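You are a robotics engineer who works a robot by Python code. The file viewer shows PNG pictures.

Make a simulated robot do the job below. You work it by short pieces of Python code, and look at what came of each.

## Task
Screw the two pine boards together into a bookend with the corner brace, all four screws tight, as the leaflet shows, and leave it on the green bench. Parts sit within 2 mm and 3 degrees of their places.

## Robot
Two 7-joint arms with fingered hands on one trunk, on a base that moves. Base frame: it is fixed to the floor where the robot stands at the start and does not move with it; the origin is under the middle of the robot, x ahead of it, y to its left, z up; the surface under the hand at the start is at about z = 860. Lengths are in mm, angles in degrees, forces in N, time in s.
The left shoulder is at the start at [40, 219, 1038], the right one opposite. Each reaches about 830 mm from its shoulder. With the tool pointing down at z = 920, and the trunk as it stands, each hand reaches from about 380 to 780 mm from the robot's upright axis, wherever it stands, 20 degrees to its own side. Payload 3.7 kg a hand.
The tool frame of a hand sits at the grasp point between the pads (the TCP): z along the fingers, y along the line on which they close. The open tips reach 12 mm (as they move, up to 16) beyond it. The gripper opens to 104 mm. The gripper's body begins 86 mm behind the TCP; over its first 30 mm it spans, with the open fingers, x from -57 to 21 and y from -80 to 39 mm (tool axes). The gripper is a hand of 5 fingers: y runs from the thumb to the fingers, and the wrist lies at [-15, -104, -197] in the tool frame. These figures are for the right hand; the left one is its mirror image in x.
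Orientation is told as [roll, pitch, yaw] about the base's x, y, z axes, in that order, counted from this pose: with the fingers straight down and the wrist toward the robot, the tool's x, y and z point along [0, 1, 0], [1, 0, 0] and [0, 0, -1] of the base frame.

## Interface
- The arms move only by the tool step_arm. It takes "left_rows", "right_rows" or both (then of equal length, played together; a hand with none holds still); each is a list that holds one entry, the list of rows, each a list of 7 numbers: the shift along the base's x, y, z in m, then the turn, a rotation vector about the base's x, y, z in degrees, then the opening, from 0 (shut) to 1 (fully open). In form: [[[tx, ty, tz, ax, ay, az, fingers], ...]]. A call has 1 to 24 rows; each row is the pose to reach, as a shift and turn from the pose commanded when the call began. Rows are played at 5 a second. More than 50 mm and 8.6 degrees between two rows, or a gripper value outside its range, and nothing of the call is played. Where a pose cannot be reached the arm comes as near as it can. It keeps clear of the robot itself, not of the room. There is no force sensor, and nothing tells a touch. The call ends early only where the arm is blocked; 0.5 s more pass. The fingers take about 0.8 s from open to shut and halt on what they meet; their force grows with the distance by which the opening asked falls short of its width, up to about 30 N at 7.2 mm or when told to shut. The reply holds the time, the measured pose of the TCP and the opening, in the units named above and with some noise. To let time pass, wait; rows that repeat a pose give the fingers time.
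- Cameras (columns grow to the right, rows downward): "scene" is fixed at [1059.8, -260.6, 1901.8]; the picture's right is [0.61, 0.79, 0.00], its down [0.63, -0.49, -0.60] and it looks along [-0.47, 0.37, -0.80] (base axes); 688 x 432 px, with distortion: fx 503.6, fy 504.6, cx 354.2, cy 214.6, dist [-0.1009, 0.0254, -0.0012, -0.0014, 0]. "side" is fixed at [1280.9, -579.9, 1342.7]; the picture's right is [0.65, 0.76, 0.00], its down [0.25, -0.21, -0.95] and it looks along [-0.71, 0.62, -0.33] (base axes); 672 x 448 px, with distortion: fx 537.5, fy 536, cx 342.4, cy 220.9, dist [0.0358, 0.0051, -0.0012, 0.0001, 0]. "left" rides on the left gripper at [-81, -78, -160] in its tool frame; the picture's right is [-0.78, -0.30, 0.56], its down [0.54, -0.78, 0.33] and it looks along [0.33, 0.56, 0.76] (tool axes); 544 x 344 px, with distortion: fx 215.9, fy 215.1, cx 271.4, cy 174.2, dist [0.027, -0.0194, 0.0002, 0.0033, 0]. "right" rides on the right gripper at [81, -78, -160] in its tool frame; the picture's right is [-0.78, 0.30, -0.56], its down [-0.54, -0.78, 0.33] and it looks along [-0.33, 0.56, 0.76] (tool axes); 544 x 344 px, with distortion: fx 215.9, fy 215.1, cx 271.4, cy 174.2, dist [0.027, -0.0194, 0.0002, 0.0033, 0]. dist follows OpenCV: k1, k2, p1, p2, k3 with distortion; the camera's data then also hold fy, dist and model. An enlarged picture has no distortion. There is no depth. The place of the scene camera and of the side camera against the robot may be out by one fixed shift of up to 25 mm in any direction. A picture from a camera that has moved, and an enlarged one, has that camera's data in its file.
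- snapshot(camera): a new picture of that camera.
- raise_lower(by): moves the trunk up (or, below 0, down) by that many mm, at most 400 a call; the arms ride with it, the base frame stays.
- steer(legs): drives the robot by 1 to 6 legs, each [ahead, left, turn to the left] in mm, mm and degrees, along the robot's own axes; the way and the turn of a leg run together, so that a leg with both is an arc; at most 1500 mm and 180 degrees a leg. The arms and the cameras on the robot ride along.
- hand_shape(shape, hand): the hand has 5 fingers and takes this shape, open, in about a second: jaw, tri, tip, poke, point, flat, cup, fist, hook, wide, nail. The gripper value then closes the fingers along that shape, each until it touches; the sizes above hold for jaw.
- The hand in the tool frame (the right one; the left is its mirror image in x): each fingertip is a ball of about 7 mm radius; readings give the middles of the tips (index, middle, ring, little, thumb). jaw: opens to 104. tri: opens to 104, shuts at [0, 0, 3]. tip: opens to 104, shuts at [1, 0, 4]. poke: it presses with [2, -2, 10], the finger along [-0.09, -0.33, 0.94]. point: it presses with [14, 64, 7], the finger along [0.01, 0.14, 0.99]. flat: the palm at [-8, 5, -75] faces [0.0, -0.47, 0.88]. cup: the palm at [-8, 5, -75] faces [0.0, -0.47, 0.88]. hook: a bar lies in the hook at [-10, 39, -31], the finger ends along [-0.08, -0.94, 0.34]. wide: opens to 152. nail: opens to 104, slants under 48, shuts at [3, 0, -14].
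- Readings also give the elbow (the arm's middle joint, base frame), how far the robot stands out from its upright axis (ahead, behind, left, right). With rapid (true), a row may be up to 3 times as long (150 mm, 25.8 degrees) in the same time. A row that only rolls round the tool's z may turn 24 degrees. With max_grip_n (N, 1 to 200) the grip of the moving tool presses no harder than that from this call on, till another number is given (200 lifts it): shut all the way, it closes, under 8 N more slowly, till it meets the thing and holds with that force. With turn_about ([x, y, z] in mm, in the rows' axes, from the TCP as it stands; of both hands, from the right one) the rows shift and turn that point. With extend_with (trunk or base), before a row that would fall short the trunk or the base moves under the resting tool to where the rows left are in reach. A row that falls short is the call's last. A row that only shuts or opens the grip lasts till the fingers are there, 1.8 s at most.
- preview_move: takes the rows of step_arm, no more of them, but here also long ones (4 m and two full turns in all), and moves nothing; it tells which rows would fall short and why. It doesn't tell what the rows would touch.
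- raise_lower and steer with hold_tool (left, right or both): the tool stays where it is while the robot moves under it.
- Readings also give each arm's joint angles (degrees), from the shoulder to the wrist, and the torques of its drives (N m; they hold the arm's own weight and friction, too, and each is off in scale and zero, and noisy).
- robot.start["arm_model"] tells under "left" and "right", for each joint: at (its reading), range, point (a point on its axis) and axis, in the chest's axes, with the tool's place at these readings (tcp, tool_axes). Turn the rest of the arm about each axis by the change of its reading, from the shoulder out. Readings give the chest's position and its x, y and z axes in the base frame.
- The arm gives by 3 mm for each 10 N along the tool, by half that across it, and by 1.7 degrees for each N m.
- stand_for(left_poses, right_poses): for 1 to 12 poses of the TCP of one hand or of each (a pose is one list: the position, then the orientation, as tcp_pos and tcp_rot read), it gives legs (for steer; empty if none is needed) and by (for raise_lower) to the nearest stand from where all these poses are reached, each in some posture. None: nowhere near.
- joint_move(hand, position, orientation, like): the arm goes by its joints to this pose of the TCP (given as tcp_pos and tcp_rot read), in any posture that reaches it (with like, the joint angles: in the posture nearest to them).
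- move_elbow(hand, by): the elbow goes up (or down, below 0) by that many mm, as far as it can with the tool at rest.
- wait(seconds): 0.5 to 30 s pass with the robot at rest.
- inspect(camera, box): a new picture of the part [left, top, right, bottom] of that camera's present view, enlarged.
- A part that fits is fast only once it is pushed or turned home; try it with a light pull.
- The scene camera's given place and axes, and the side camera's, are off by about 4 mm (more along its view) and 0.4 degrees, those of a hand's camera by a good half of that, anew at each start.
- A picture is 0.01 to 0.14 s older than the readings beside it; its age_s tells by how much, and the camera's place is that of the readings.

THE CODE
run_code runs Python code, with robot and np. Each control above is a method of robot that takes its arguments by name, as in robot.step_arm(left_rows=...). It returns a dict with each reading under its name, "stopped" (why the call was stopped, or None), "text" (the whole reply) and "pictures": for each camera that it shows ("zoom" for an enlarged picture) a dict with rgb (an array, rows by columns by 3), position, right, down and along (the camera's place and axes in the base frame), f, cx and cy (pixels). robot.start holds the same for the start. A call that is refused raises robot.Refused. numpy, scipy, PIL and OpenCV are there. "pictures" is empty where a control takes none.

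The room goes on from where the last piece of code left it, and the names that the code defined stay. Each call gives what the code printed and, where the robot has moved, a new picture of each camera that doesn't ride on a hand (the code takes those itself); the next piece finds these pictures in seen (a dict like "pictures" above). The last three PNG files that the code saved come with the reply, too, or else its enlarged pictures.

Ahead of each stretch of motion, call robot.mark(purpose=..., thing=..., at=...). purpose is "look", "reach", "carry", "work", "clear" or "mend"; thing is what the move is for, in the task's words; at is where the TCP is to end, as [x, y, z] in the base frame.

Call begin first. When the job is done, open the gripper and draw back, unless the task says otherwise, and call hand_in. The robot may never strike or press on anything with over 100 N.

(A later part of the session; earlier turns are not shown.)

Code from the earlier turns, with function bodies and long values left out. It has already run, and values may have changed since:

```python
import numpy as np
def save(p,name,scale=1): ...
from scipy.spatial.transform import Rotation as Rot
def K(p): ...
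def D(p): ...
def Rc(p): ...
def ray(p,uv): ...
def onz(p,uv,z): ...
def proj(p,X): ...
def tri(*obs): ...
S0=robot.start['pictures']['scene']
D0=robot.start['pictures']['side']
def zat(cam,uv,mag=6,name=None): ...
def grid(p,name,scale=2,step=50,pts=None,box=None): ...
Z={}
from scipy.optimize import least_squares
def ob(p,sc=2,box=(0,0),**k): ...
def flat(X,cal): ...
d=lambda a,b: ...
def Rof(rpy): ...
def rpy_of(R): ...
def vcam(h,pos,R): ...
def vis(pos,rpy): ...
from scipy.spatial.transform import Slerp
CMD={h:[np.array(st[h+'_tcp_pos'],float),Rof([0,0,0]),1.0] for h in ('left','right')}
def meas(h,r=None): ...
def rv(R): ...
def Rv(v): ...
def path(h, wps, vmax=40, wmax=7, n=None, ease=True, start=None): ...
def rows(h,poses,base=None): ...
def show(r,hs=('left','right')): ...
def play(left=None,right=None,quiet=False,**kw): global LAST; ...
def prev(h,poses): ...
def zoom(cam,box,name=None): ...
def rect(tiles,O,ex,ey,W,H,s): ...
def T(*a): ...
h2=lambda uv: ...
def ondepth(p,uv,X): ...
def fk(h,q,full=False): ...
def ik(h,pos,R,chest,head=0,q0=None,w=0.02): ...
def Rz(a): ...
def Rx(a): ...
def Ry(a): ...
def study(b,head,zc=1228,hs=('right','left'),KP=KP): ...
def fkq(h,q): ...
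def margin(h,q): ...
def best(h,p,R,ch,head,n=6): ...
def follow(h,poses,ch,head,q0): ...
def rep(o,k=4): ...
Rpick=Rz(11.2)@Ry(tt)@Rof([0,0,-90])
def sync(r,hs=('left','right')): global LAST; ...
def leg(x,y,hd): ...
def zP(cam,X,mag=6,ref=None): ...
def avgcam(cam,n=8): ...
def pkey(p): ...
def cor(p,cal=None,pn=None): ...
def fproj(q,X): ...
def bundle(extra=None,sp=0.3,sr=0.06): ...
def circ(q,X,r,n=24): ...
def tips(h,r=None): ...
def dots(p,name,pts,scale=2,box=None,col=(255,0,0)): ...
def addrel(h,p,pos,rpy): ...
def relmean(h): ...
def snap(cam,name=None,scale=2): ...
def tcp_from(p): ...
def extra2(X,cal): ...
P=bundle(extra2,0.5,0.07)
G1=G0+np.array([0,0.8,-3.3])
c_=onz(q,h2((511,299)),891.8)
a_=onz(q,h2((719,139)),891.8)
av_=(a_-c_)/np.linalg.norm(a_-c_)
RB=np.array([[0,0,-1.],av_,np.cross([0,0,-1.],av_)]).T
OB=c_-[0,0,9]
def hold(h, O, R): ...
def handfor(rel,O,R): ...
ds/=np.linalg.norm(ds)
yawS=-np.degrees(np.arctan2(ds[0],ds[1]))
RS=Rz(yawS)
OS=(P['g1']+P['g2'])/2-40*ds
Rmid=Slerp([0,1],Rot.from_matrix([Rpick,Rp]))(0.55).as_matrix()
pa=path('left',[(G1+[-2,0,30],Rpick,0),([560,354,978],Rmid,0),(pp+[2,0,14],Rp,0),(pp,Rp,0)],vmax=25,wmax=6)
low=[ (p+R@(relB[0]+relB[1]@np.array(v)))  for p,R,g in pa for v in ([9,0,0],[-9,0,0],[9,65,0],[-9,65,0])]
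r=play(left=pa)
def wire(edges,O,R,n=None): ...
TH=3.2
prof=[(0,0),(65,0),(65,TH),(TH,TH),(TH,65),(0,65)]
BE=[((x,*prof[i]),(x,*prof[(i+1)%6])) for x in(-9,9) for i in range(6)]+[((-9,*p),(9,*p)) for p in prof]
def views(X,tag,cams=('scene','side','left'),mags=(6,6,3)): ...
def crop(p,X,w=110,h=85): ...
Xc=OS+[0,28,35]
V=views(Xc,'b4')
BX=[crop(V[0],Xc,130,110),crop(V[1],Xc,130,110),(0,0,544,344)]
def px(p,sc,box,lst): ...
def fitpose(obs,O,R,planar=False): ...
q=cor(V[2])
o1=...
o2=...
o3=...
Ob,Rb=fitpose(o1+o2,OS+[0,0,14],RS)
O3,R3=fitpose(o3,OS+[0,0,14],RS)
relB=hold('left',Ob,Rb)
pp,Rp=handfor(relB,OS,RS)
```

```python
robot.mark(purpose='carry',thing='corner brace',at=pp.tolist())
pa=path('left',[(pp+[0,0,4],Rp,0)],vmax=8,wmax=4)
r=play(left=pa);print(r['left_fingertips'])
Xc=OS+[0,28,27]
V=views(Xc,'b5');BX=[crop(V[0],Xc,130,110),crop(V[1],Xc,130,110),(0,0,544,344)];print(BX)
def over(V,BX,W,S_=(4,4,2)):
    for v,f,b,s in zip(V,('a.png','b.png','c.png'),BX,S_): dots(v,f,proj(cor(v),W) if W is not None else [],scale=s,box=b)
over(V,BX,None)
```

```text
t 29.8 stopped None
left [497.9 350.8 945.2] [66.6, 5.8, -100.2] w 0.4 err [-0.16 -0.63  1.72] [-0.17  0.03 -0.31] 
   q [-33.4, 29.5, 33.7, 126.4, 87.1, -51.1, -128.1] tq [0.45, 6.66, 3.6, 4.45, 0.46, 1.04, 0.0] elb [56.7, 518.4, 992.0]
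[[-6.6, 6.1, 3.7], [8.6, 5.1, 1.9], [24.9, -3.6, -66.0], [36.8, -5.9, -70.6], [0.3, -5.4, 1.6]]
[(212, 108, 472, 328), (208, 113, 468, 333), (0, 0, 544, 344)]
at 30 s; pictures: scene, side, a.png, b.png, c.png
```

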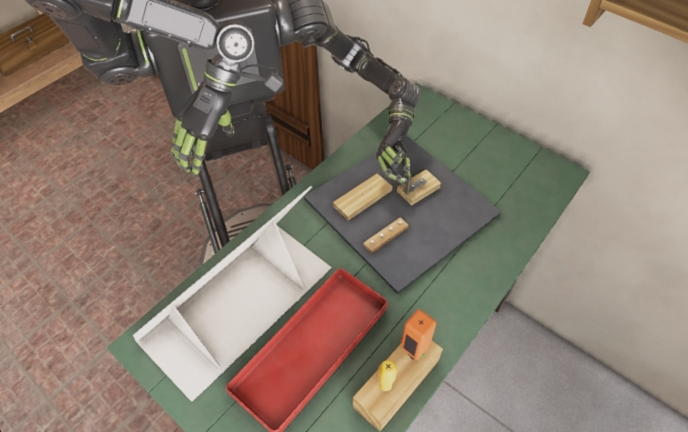

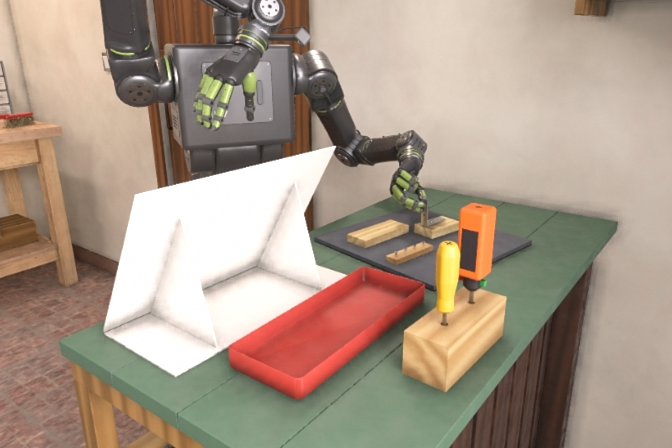

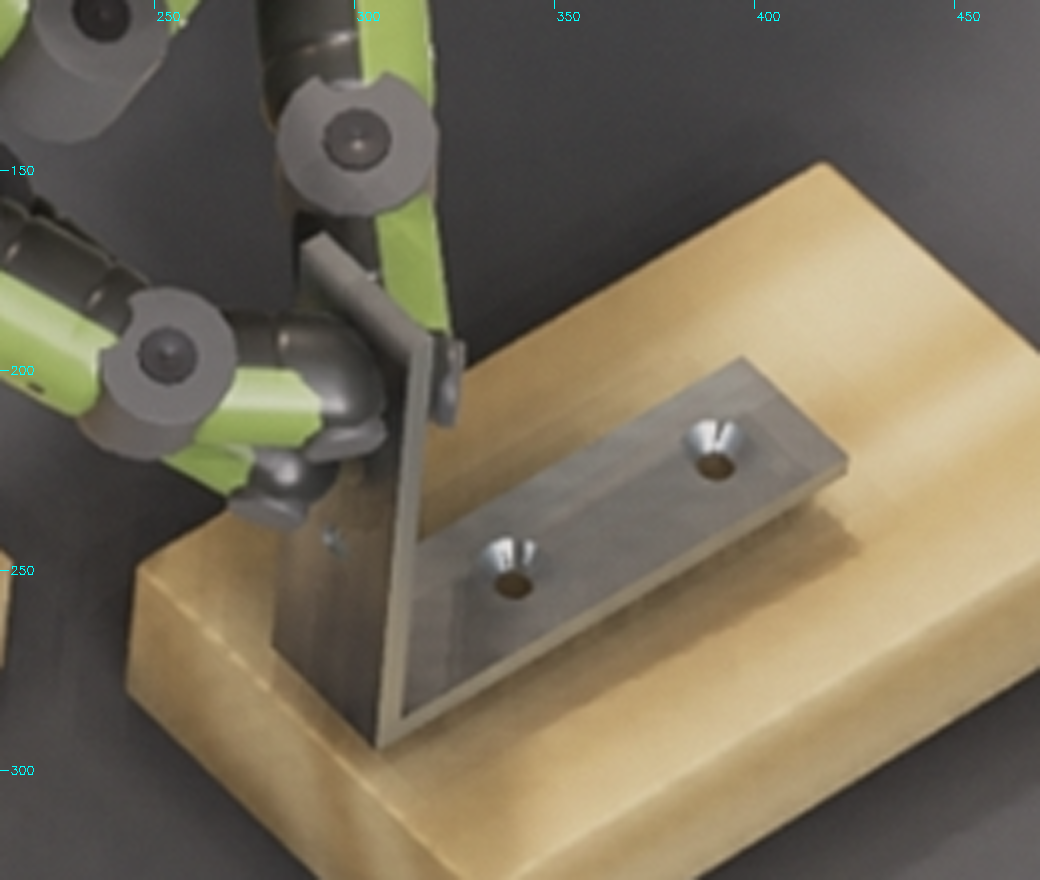

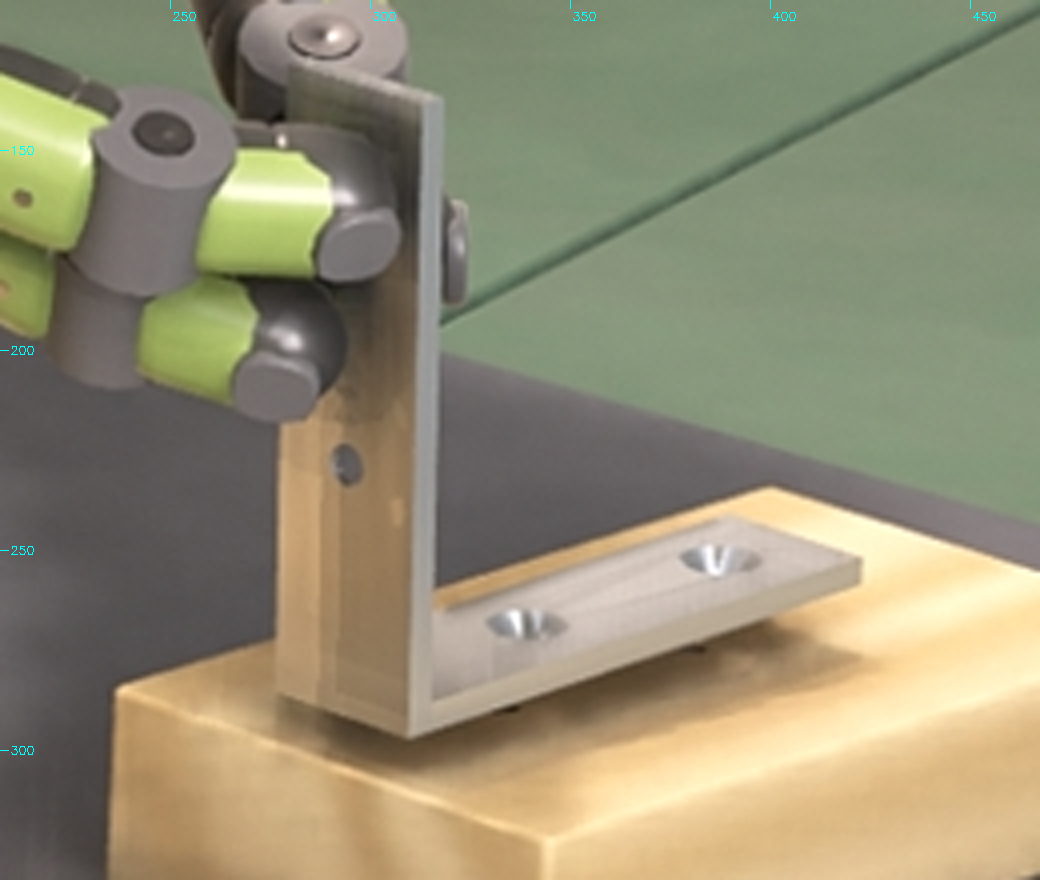

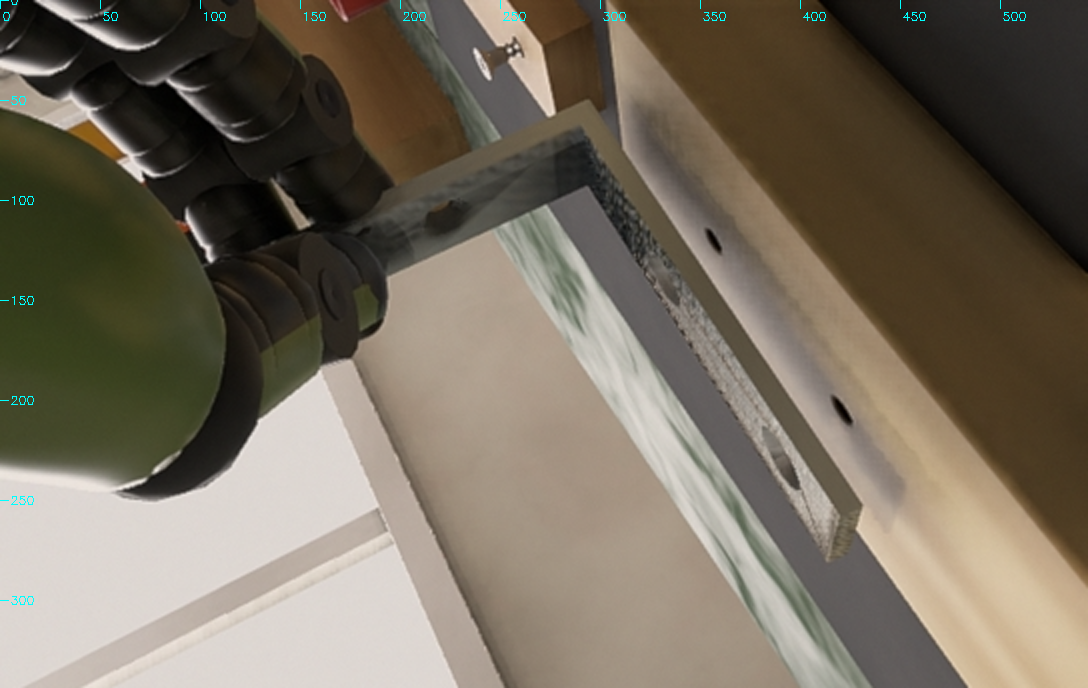

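```python
ob(V[2],g1=(713,240),g2=(842,409),s1=(483,64))
o1=px(V[0],4,BX[0],[((-9,0,0),(271,643)),((9,0,0),(379,750)),((9,65,TH),(848,456)),((-9,65,TH),(743,356)),((9,TH,65),(432,339)),((-9,TH,65),(322,231)),((-9,0,65),(301,245)),((0,26,TH),(512,564)),((0,54,TH),(714,445))])
o2=px(V[1],4,BX[1],[((-9,0,0),(275,692)),((9,0,0),(410,739)),((9,65,0),(861,583)),((9,65,TH),(862,557)),((9,TH,65),(443,97)),((-9,0,65),(288,68)),((0,0,26),(346,465)),((0,26,TH),(527,624)),((0,54,TH),(719,560))])
Ob,Rb=fitpose(o1+o2,OS+[0,0,4],RS);print(Ob-OS,rv(Rb@RS.T))
for a in (26,54): print(Ob+Rb@[0,a,0]-OS-RS@[0,a,0])
```

```text
res [-0.2  0.5 -1.   0.1  0.2 -0.6 -0.3 -1.   0.5 -0.4  0.5 -0.1 -0.4 -0.1  0.6  0.8  0.6  0.9  0.1  0.2 -0.4  0.1 -0.   0.5 -0.  -0.5  0.4  0.5 -0.5 -0.7  0.
  0.4 -0.2 -0.1  0.2 -0.4]
[0.6  1.56 4.84] [ 1.87 -0.68 -1.63]
[1.33 1.52 5.7 ]
[2.12 1.48 6.62]
at 30 s; pictures: none, as the robot has not moved
```

```python
relB=hold('left',Ob,Rb);pp,Rp=handfor(relB,OS,RS);print(pp,rpy_of(Rp))
pa=path('left',[(pp+[0,0,0.5],Rp,0)],n=3)
r=play(left=pa);print(r['left_fingertips'])
V=views(Xc,'b6');BX=[crop(V[0],Xc,130,110),crop(V[1],Xc,130,110),(0,0,544,344)];print(BX)
over(V,BX,wire(BE,OS,RS))
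```

```text
[497.9  351.14 938.62] [ 66.22   4.02 -98.3 ]
t 30.8 stopped None
left [498.5 350.7 941. ] [66.4, 3.9, -98.4] w 0.5 err [ 0.6  -0.44  1.88] [-0.14 -0.16 -0.11] 
   q [-33.3, 28.1, 33.3, 126.1, 86.8, -50.0, -127.4] tq [0.41, 6.14, 3.91, 4.6, 0.5, 0.99, -0.04] elb [52.5, 510.3, 986.7]
[[-6.6, 6.1, 3.7], [8.6, 5.1, 1.9], [24.9, -3.6, -66.0], [36.8, -5.9, -70.6], [0.3, -5.4, 1.6]]
[(212, 108, 472, 328), (208, 113, 468, 333), (0, 0, 544, 344)]
at 31 s; pictures: scene, side, a.png, b.png, c.png
```

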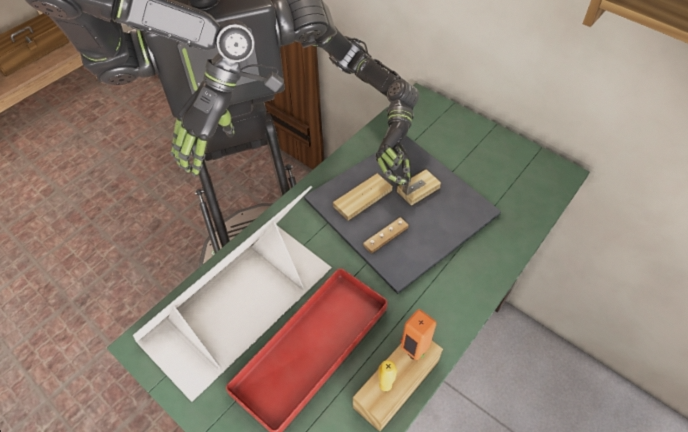

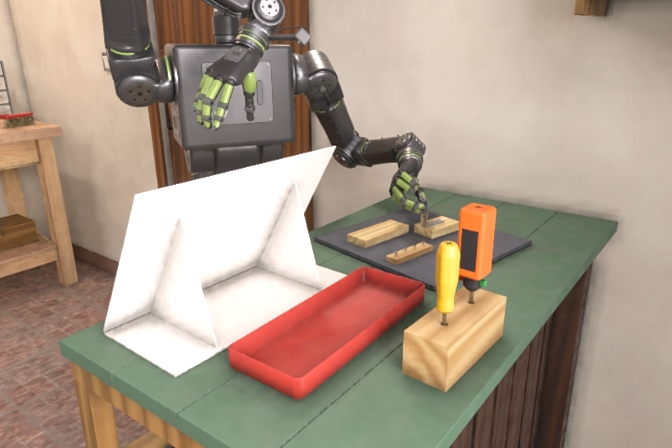

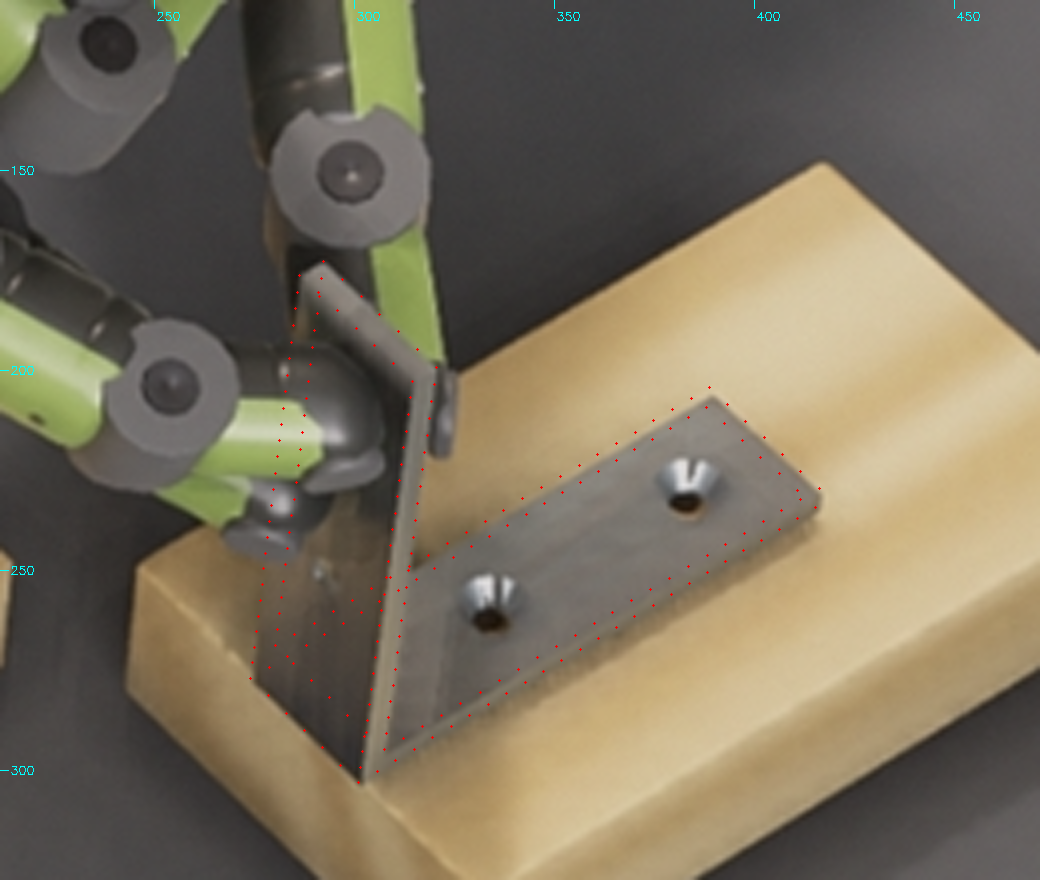

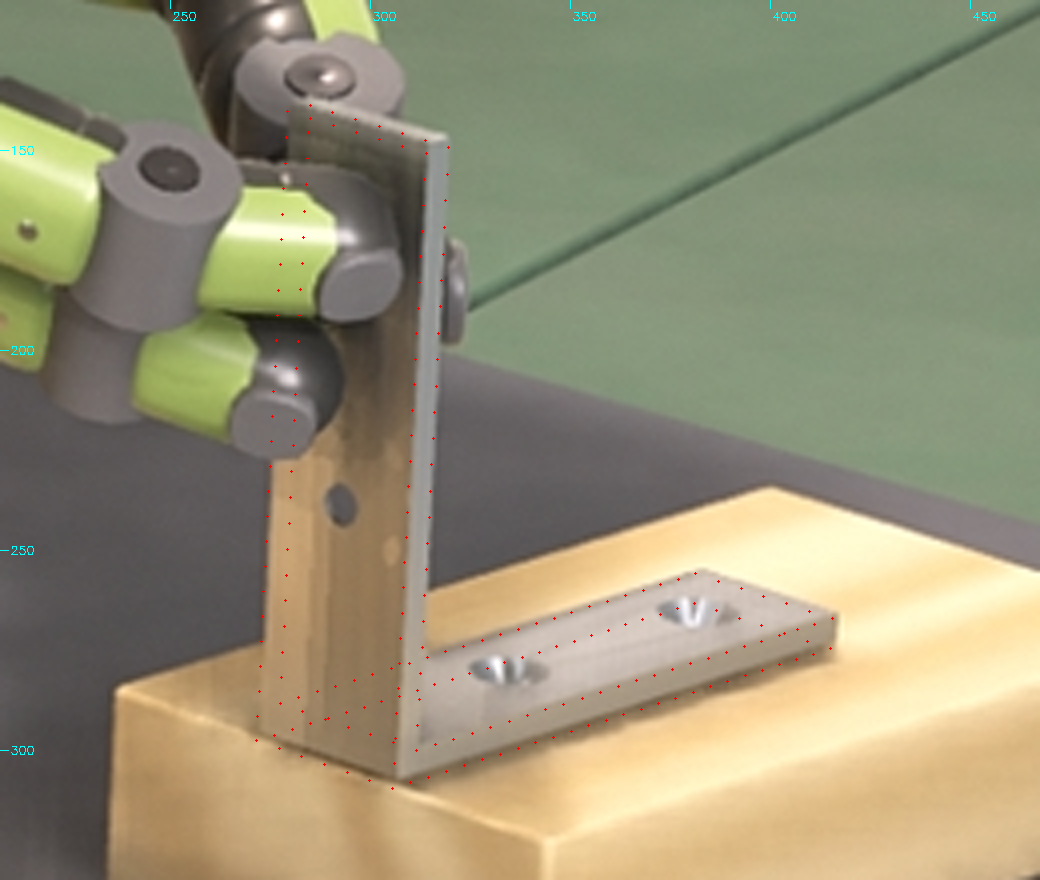

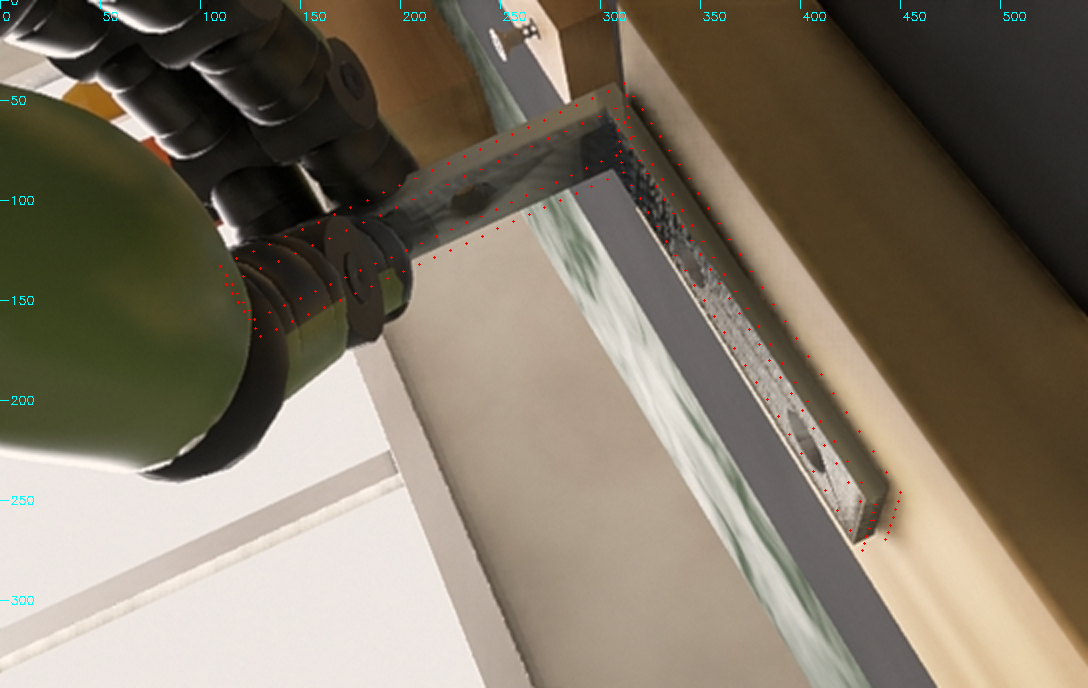

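```python
o1=px(V[0],4,BX[0],[((-9,0,0),(254,681)),((9,0,0),(362,785)),((9,65,TH),(823,495)),((-9,65,TH),(713,394)),((9,TH,65),(436,368)),((-9,TH,65),(324,262)),((0,26,TH),(491,599)),((0,54,TH),(688,483))])
o2=px(V[1],4,BX[1],[((-9,0,0),(259,731)),((9,0,0),(397,778)),((9,65,0),(836,642)),((9,65,TH),(837,615)),((9,TH,65),(448,136)),((-9,65,TH),(702,569)),((0,0,26),(341,504)),((0,26,TH),(508,671)),((0,54,TH),(698,613))])
Ob,Rb=fitpose(o1+o2,OS,RS);print(Ob-OS,rv(Rb@RS.T))
for a in (26,54): print(Ob+Rb@[0,a,0]-OS-RS@[0,a,0])
```

```text
res [-0.5  0.  -0.6  0.  -0.2 -0.5  0.  -0.3  0.2 -0.5  0.  -0.3  0.7  1.3  0.7  1.2  0.2  0.4 -0.4  0.4 -0.   0.1  0.2 -0.7  0.6  0.1 -0.1 -0.2 -0.4  0.2  0.
 -0.2 -0.4 -0.1]
[ 1.24 -1.01  1.43] [-0.2  -0.34 -0.25]
[ 1.35 -1.02  1.34]
[ 1.47 -1.02  1.25]
at 31 s; pictures: none, as the robot has not moved
```

```python
p1=CMD['left'][0]+np.array([-1.2,0.9,-1.4]);R1_=Rv([0.2,0.3,0.2])@CMD['left'][1]
r=play(left=path('left',[(p1,R1_,0)],n=2))
V=views(Xc,'b7');BX=[crop(V[0],Xc,130,110),crop(V[1],Xc,130,110),(0,0,544,344)];print(BX)
def ring(c,r,R=np.eye(3),n=16):
    t=np.linspace(0,2*np.pi,n,endpoint=False);return c+r*(np.outer(np.cos(t),R[:,0])+np.outer(np.sin(t),R[:,1]))
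over(V,BX,np.vstack([wire(BE,OS,RS),ring(P['g1']+[0,0,3],4.6),ring(P['g2']+[0,0,3],4.6)]))
```

```text
t 31.6 stopped None
left [496.3 351.5 938.5] [66.1, 3.9, -97.9] w 0.6 err [-0.4  -0.54  0.78] [-0.3  -0.16  0.21] 
   q [-33.6, 28.0, 33.4, 126.3, 86.3, -49.8, -126.7] tq [-0.66, 5.84, 3.44, 4.08, 0.37, 0.88, 0.1] elb [50.0, 511.4, 987.2]
[(212, 108, 472, 328), (208, 113, 468, 333), (0, 0, 544, 344)]
at 32 s; pictures: scene, side, a.png, b.png, c.png
```

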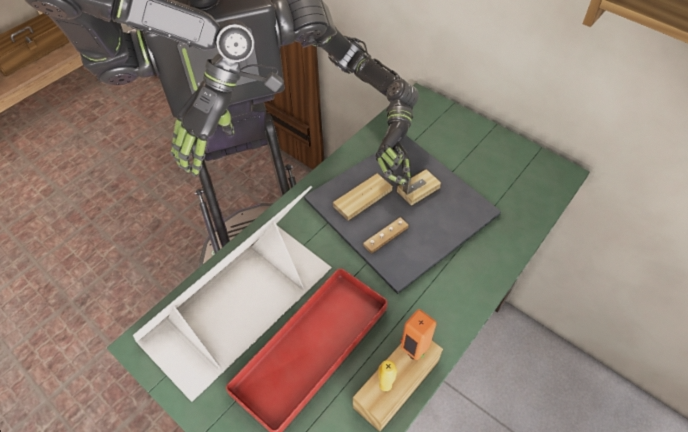

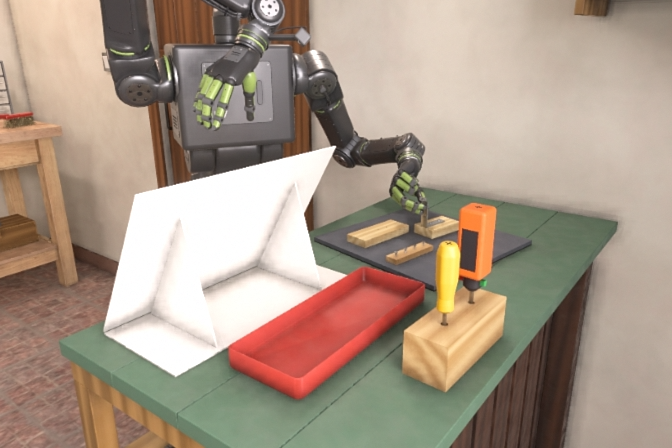

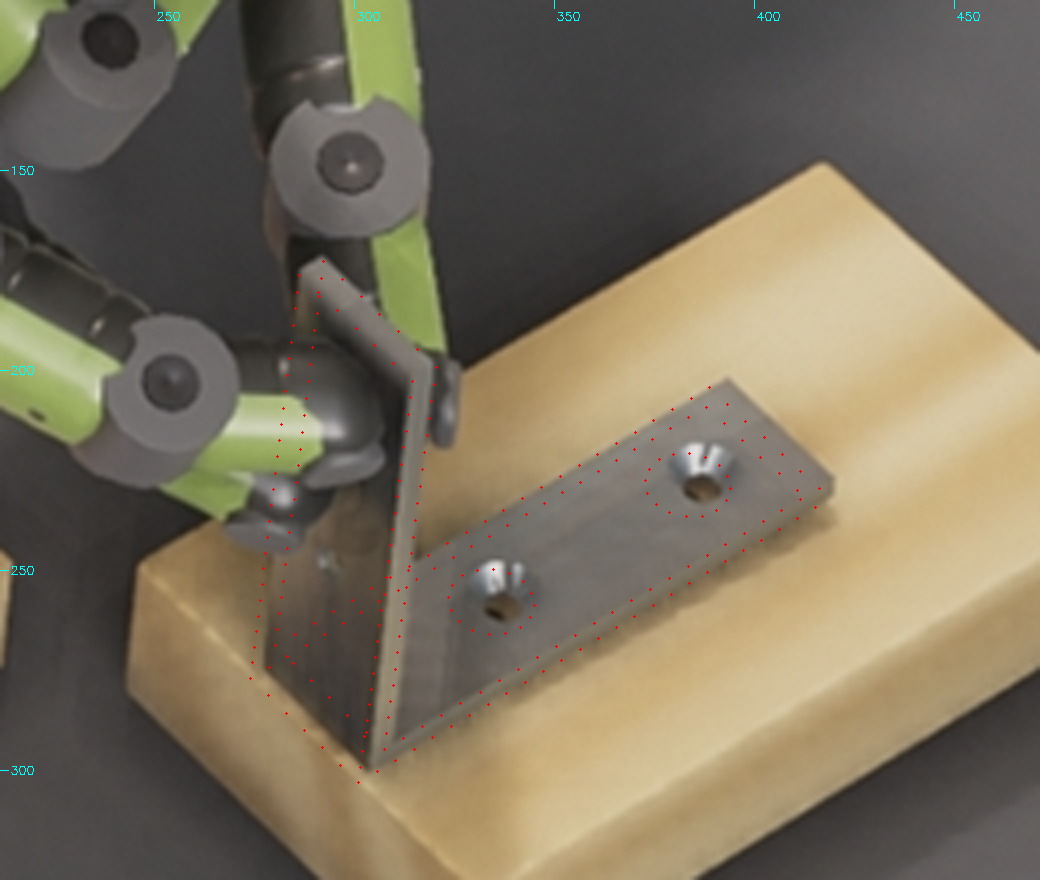

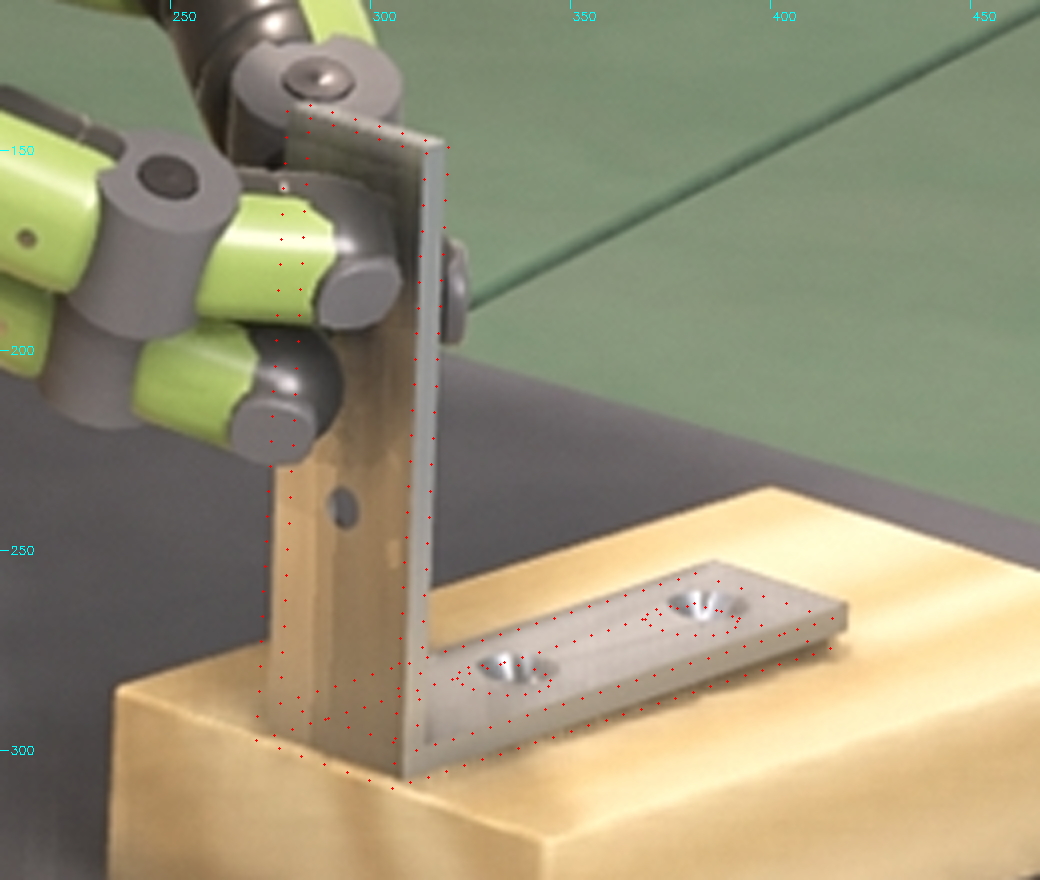

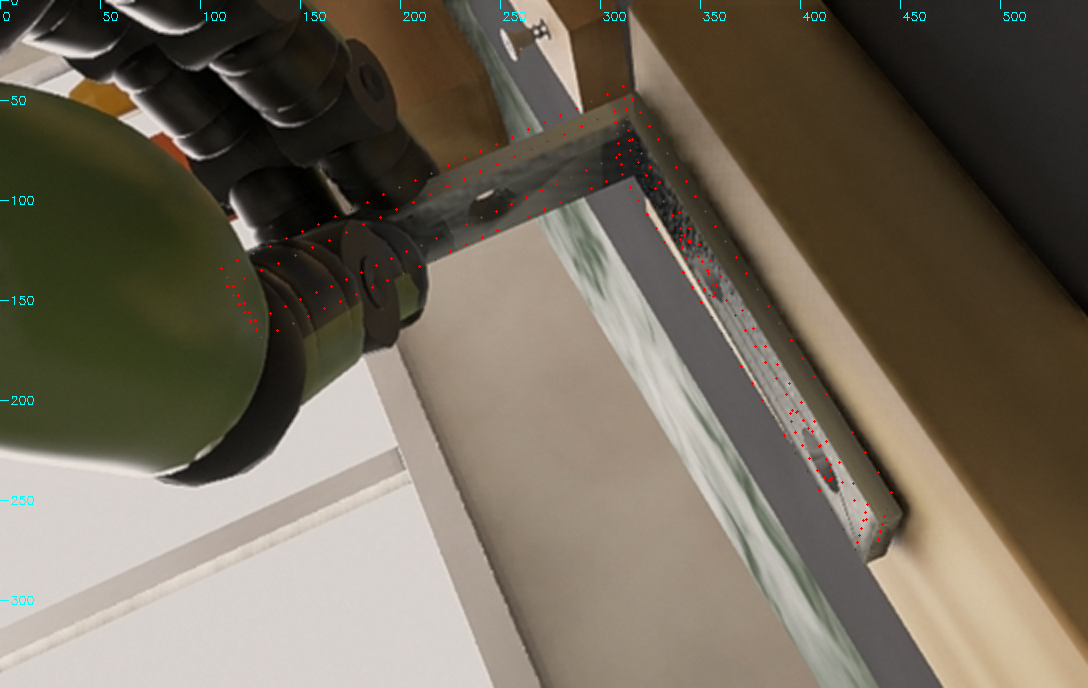

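```python
o1=px(V[0],4,BX[0],[((-9,0,0),(264,667)),((9,0,0),(369,771)),((9,65,TH),(835,480)),((-9,65,TH),(727,378)),((9,TH,65),(433,360)),((-9,TH,65),(321,256))])
o2=px(V[1],4,BX[1],[((-9,0,0),(268,732)),((9,0,0),(403,779)),((9,65,0),(847,629)),((9,65,TH),(848,604)),((9,TH,65),(445,141)),((-9,65,TH),(714,559)),((0,0,26),(343,507))])
Ob,Rb=fitpose(o1+o2,OS,RS);print(Ob-OS,rv(Rb@RS.T))
for a in (26,54): print(Ob+Rb@[0,a,0]-OS-RS@[0,a,0])
```

```text
res [-0.5  0.6 -0.2  0.7  0.1 -0.5  0.1 -0.2  0.2 -0.1  0.5 -0.5 -0.1  0.3 -0.3  0.3  0.2  0.6  0.3 -0.6  0.  -0.2  0.  -0.3 -0.3  0. ]
[0.09 1.42 0.47] [ 1.08 -0.53 -0.92]
[0.5  1.41 0.97]
[0.95 1.39 1.5 ]
at 32 s; pictures: none, as the robot has not moved
```

```python
relB=hold('left',Ob,Rb);pp,Rp=handfor(relB,OS,RS)
r=play(left=[(pp+[0,0,1.0],Rp,0),(pp+[0,0,0.8],Rp,0),(pp+[0,0,0.1],Rp,0)])
V=views(Xc,'b8');BX=[crop(V[0],Xc,130,110),crop(V[1],Xc,130,110),(0,0,544,344)];print(BX)
WB=np.vstack([wire(BE,OS,RS),ring(P['g1']+[0,0,3],4.2),ring(P['g2']+[0,0,3],4.2)])
over(V,BX,WB)
```

```text
t 32.6 stopped None
left [496.9 349.9 939.3] [65.6, 3.1, -97.5] w 0.7 err [-0.05 -1.41  1.96] [ 0.06 -0.1  -0.28] 
   q [-33.5, 27.8, 33.2, 126.4, 86.0, -49.6, -125.6] tq [-1.14, 5.65, 3.02, 3.58, 0.31, 0.52, -0.02] elb [51.0, 509.1, 991.2]
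[(212, 108, 472, 328), (208, 113, 468, 333), (0, 0, 544, 344)]
at 33 s; pictures: scene, side, a.png, b.png, c.png
```

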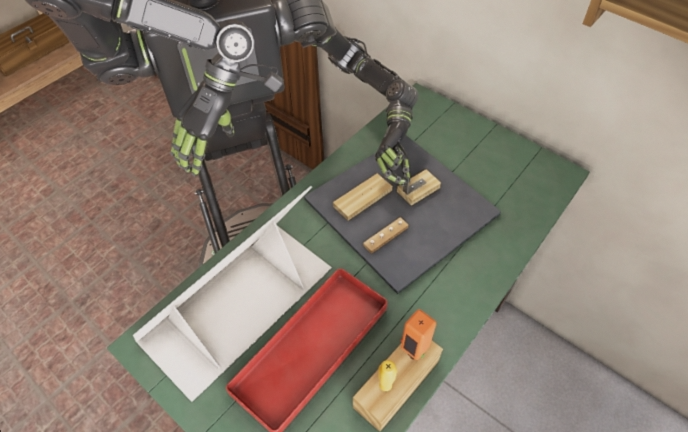

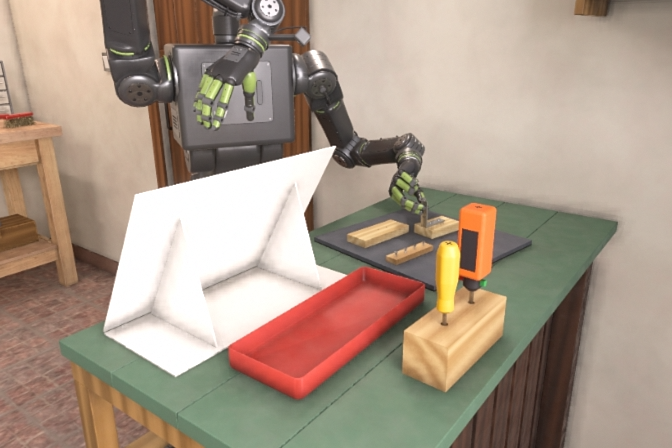

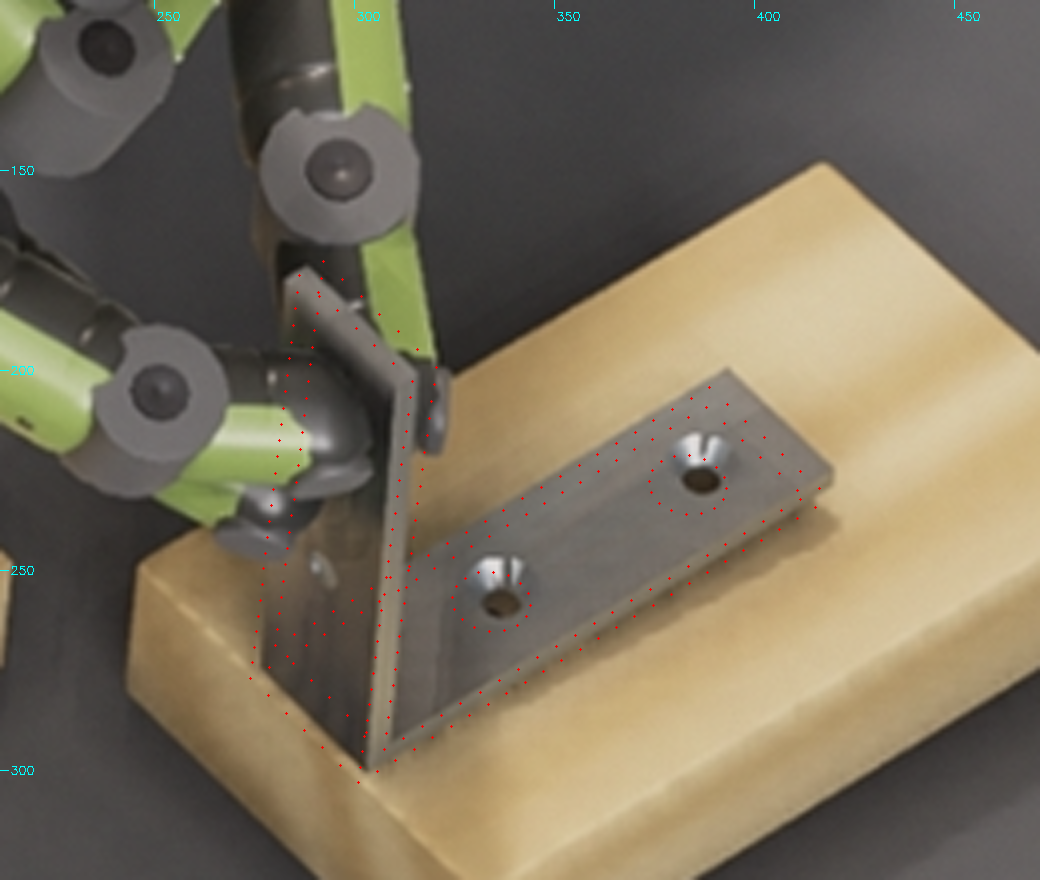

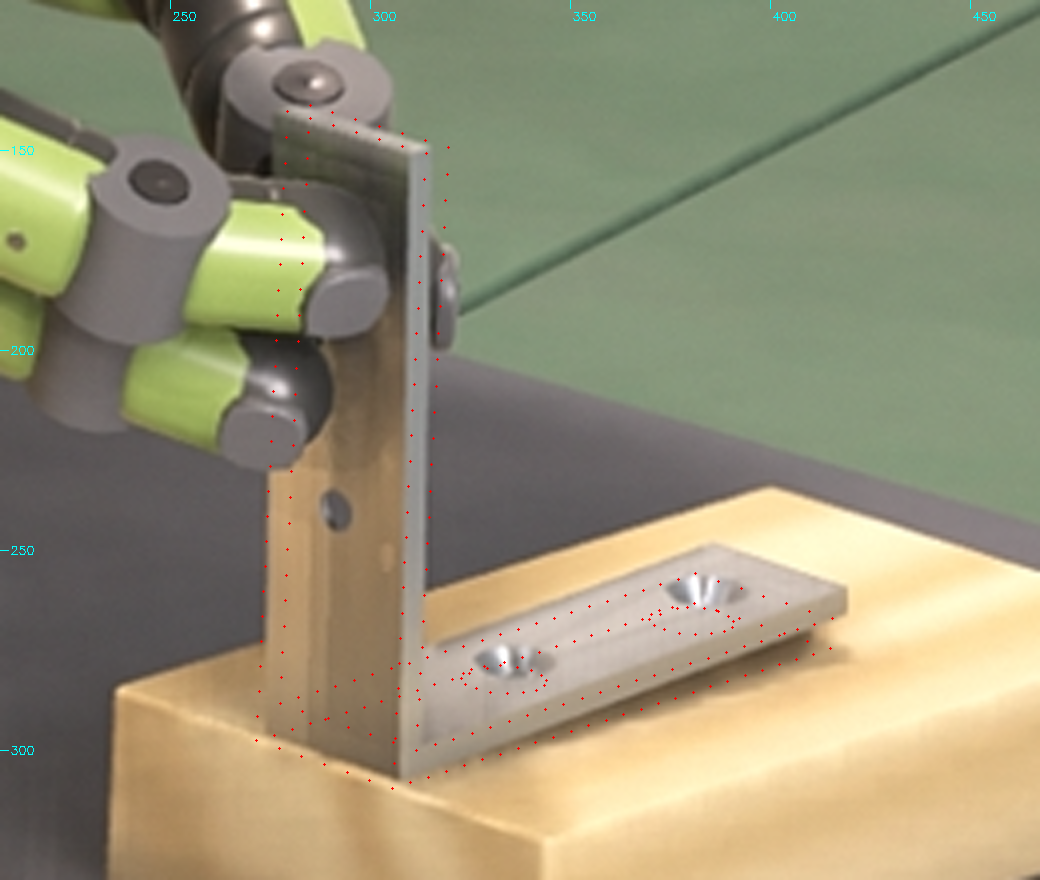

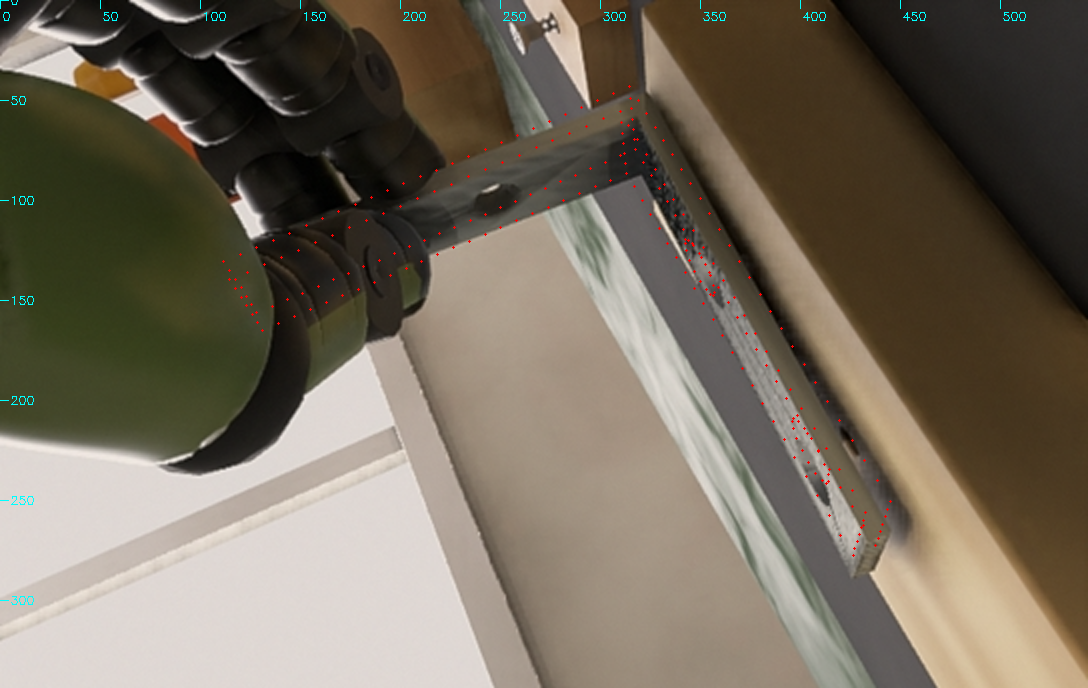

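```python
p0,R0_,_=CMD['left']
r=play(left=[(p0+[0,0.3,2.0],R0_,0),(p0+[0,0.3,2.6],R0_,0)])
V=views(Xc,'b9');BX=[crop(V[0],Xc,130,110),crop(V[1],Xc,130,110),(0,0,544,344)];print(BX)
over(V[:2],BX,None)
```

```text
t 33.3 stopped None
left [497.1 352.5 941.2] [65.5, 3.1, -97.5] w 1.0 err [0.15 0.89 1.26] [ 0.07  0.   -0.27] 
   q [-33.7, 27.9, 33.4, 126.5, 86.1, -49.8, -125.4] tq [-0.06, 6.62, 2.93, 4.52, 0.39, 0.93, -0.03] elb [51.7, 510.7, 989.5]
[(212, 108, 472, 328), (208, 113, 468, 333), (0, 0, 544, 344)]
at 33 s; pictures: scene, side, a.png, b.png
```

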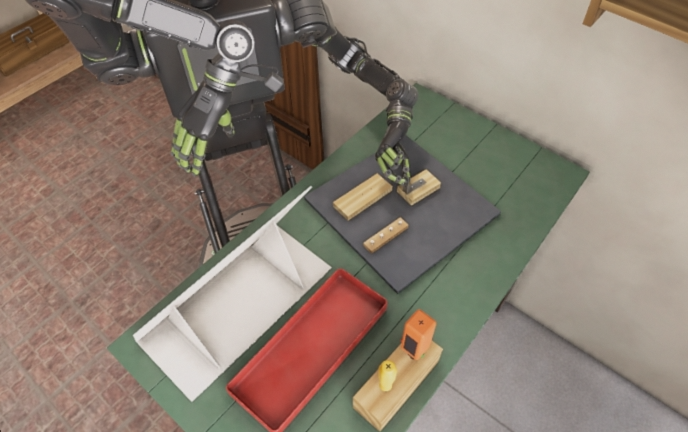

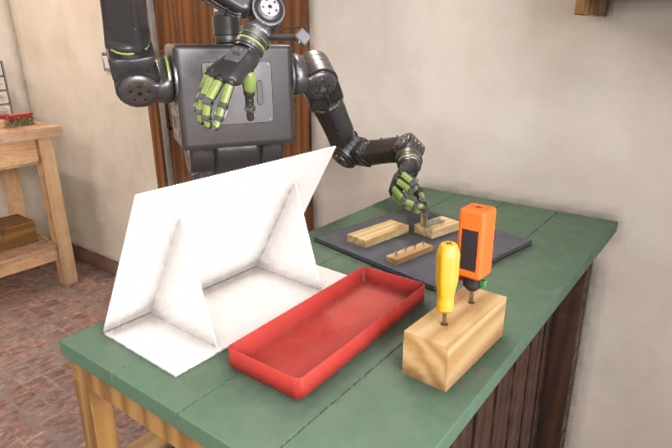

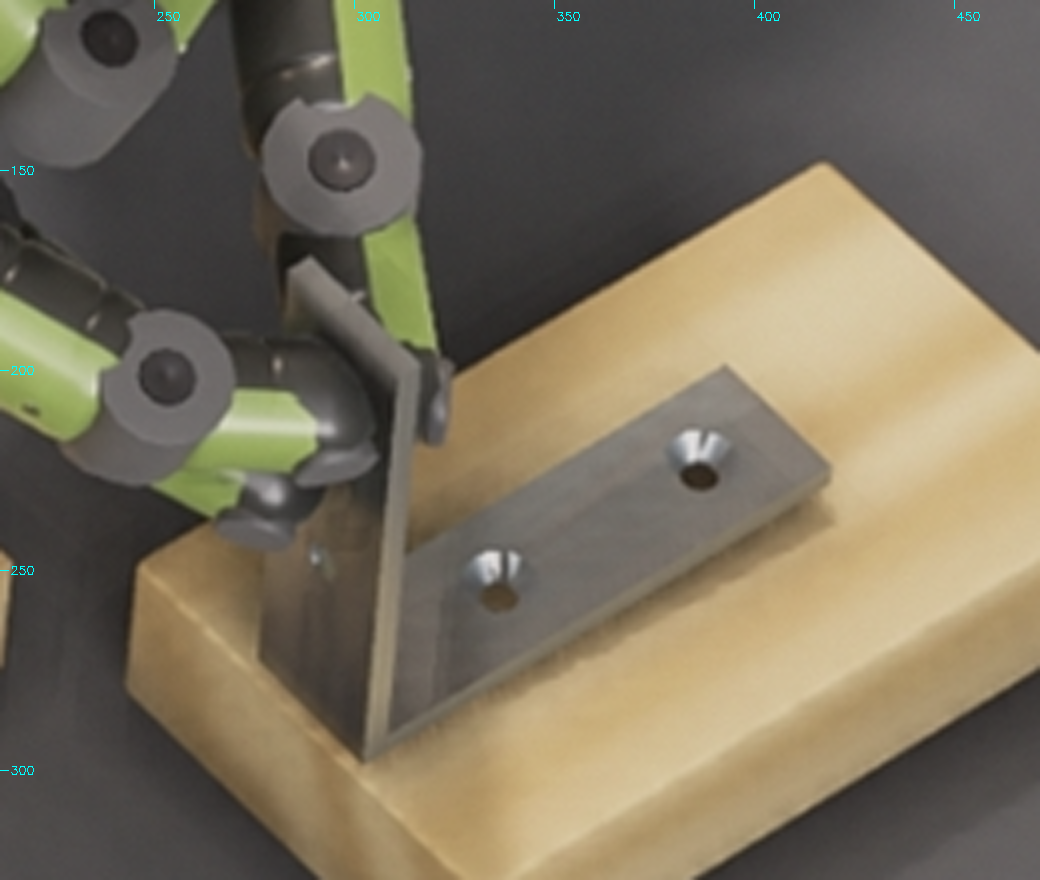

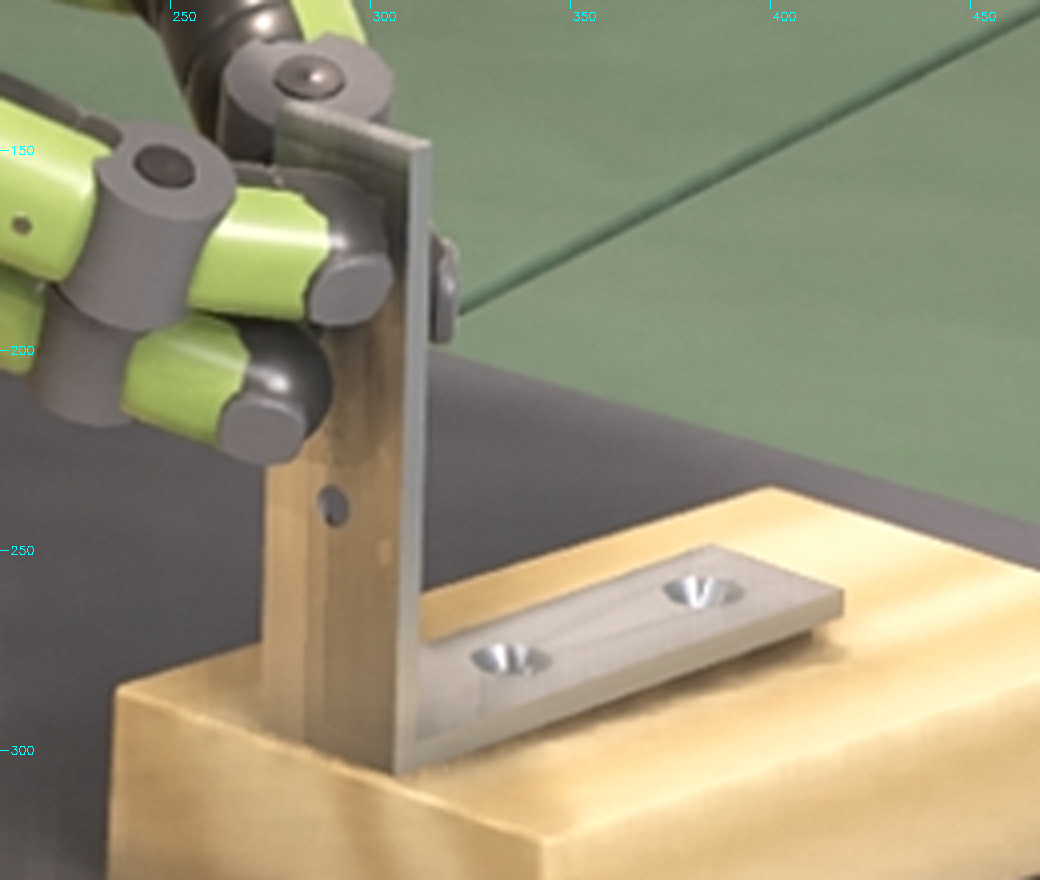

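```python
o1=px(V[0],4,BX[0],[((-9,0,0),(258,658)),((9,0,0),(364,764)),((9,65,TH),(832,466)),((-9,65,TH),(725,364)),((9,TH,65),(420,363)),((-9,TH,65),(310,255))])
o2=px(V[1],4,BX[1],[((-9,0,0),(260,727)),((9,0,0),(395,774)),((9,65,0),(843,614)),((9,65,TH),(844,588)),((9,TH,65),(432,142)),((-9,65,TH),(711,543)),((0,0,26),(333,505))])
Ob,Rb=fitpose(o1+o2,OS,RS);print(Ob-OS,rv(Rb@RS.T))
for a in (26,54): print(Ob+Rb@[0,a,0]-OS-RS@[0,a,0])
```

```text
res [-0.3  0.5 -0.5  0.5  0.2 -0.2  0.2 -0.3  0.3 -0.3  0.3 -0.2  0.2  0.2 -0.3  0.7  0.1  0.5  0.1 -0.4  0.  -0.2 -0.1 -0.5 -0.2 -0.1]
[-1.12  1.68  0.55] [ 2.34  0.02 -1.31]
[-0.53  1.64  1.62]
[0.11 1.6  2.76]
at 33 s; pictures: none, as the robot has not moved
```

```python
relB=hold('left',Ob,Rb);pp,Rp=handfor(relB,OS,RS)
Rm=Slerp([0,1],Rot.from_matrix([CMD['left'][1],Rp]))(0.5).as_matrix()
r=play(left=[((pp+CMD['left'][0])/2+[0,0,1.4],Rm,0),(pp+[0,0,1.7],Rp,0),(pp+[0,0,1.3],Rp,0)])
V=views(Xc,'b10');over(V[:2],BX,None)
```

```text
t 34.1 stopped None
left [497.8 350.6 942.1] [65.8, 0.5, -95.8] w 1.0 err [-0.2  -1.02  1.53] [-0.21  0.02  0.11] 
   q [-33.3, 26.4, 33.5, 126.3, 87.0, -48.7, -125.1] tq [0.17, 5.48, 3.14, 4.53, 0.57, 1.05, -0.02] elb [48.5, 502.4, 984.2]
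at 34 s; pictures: scene, side, a.png, b.png
```

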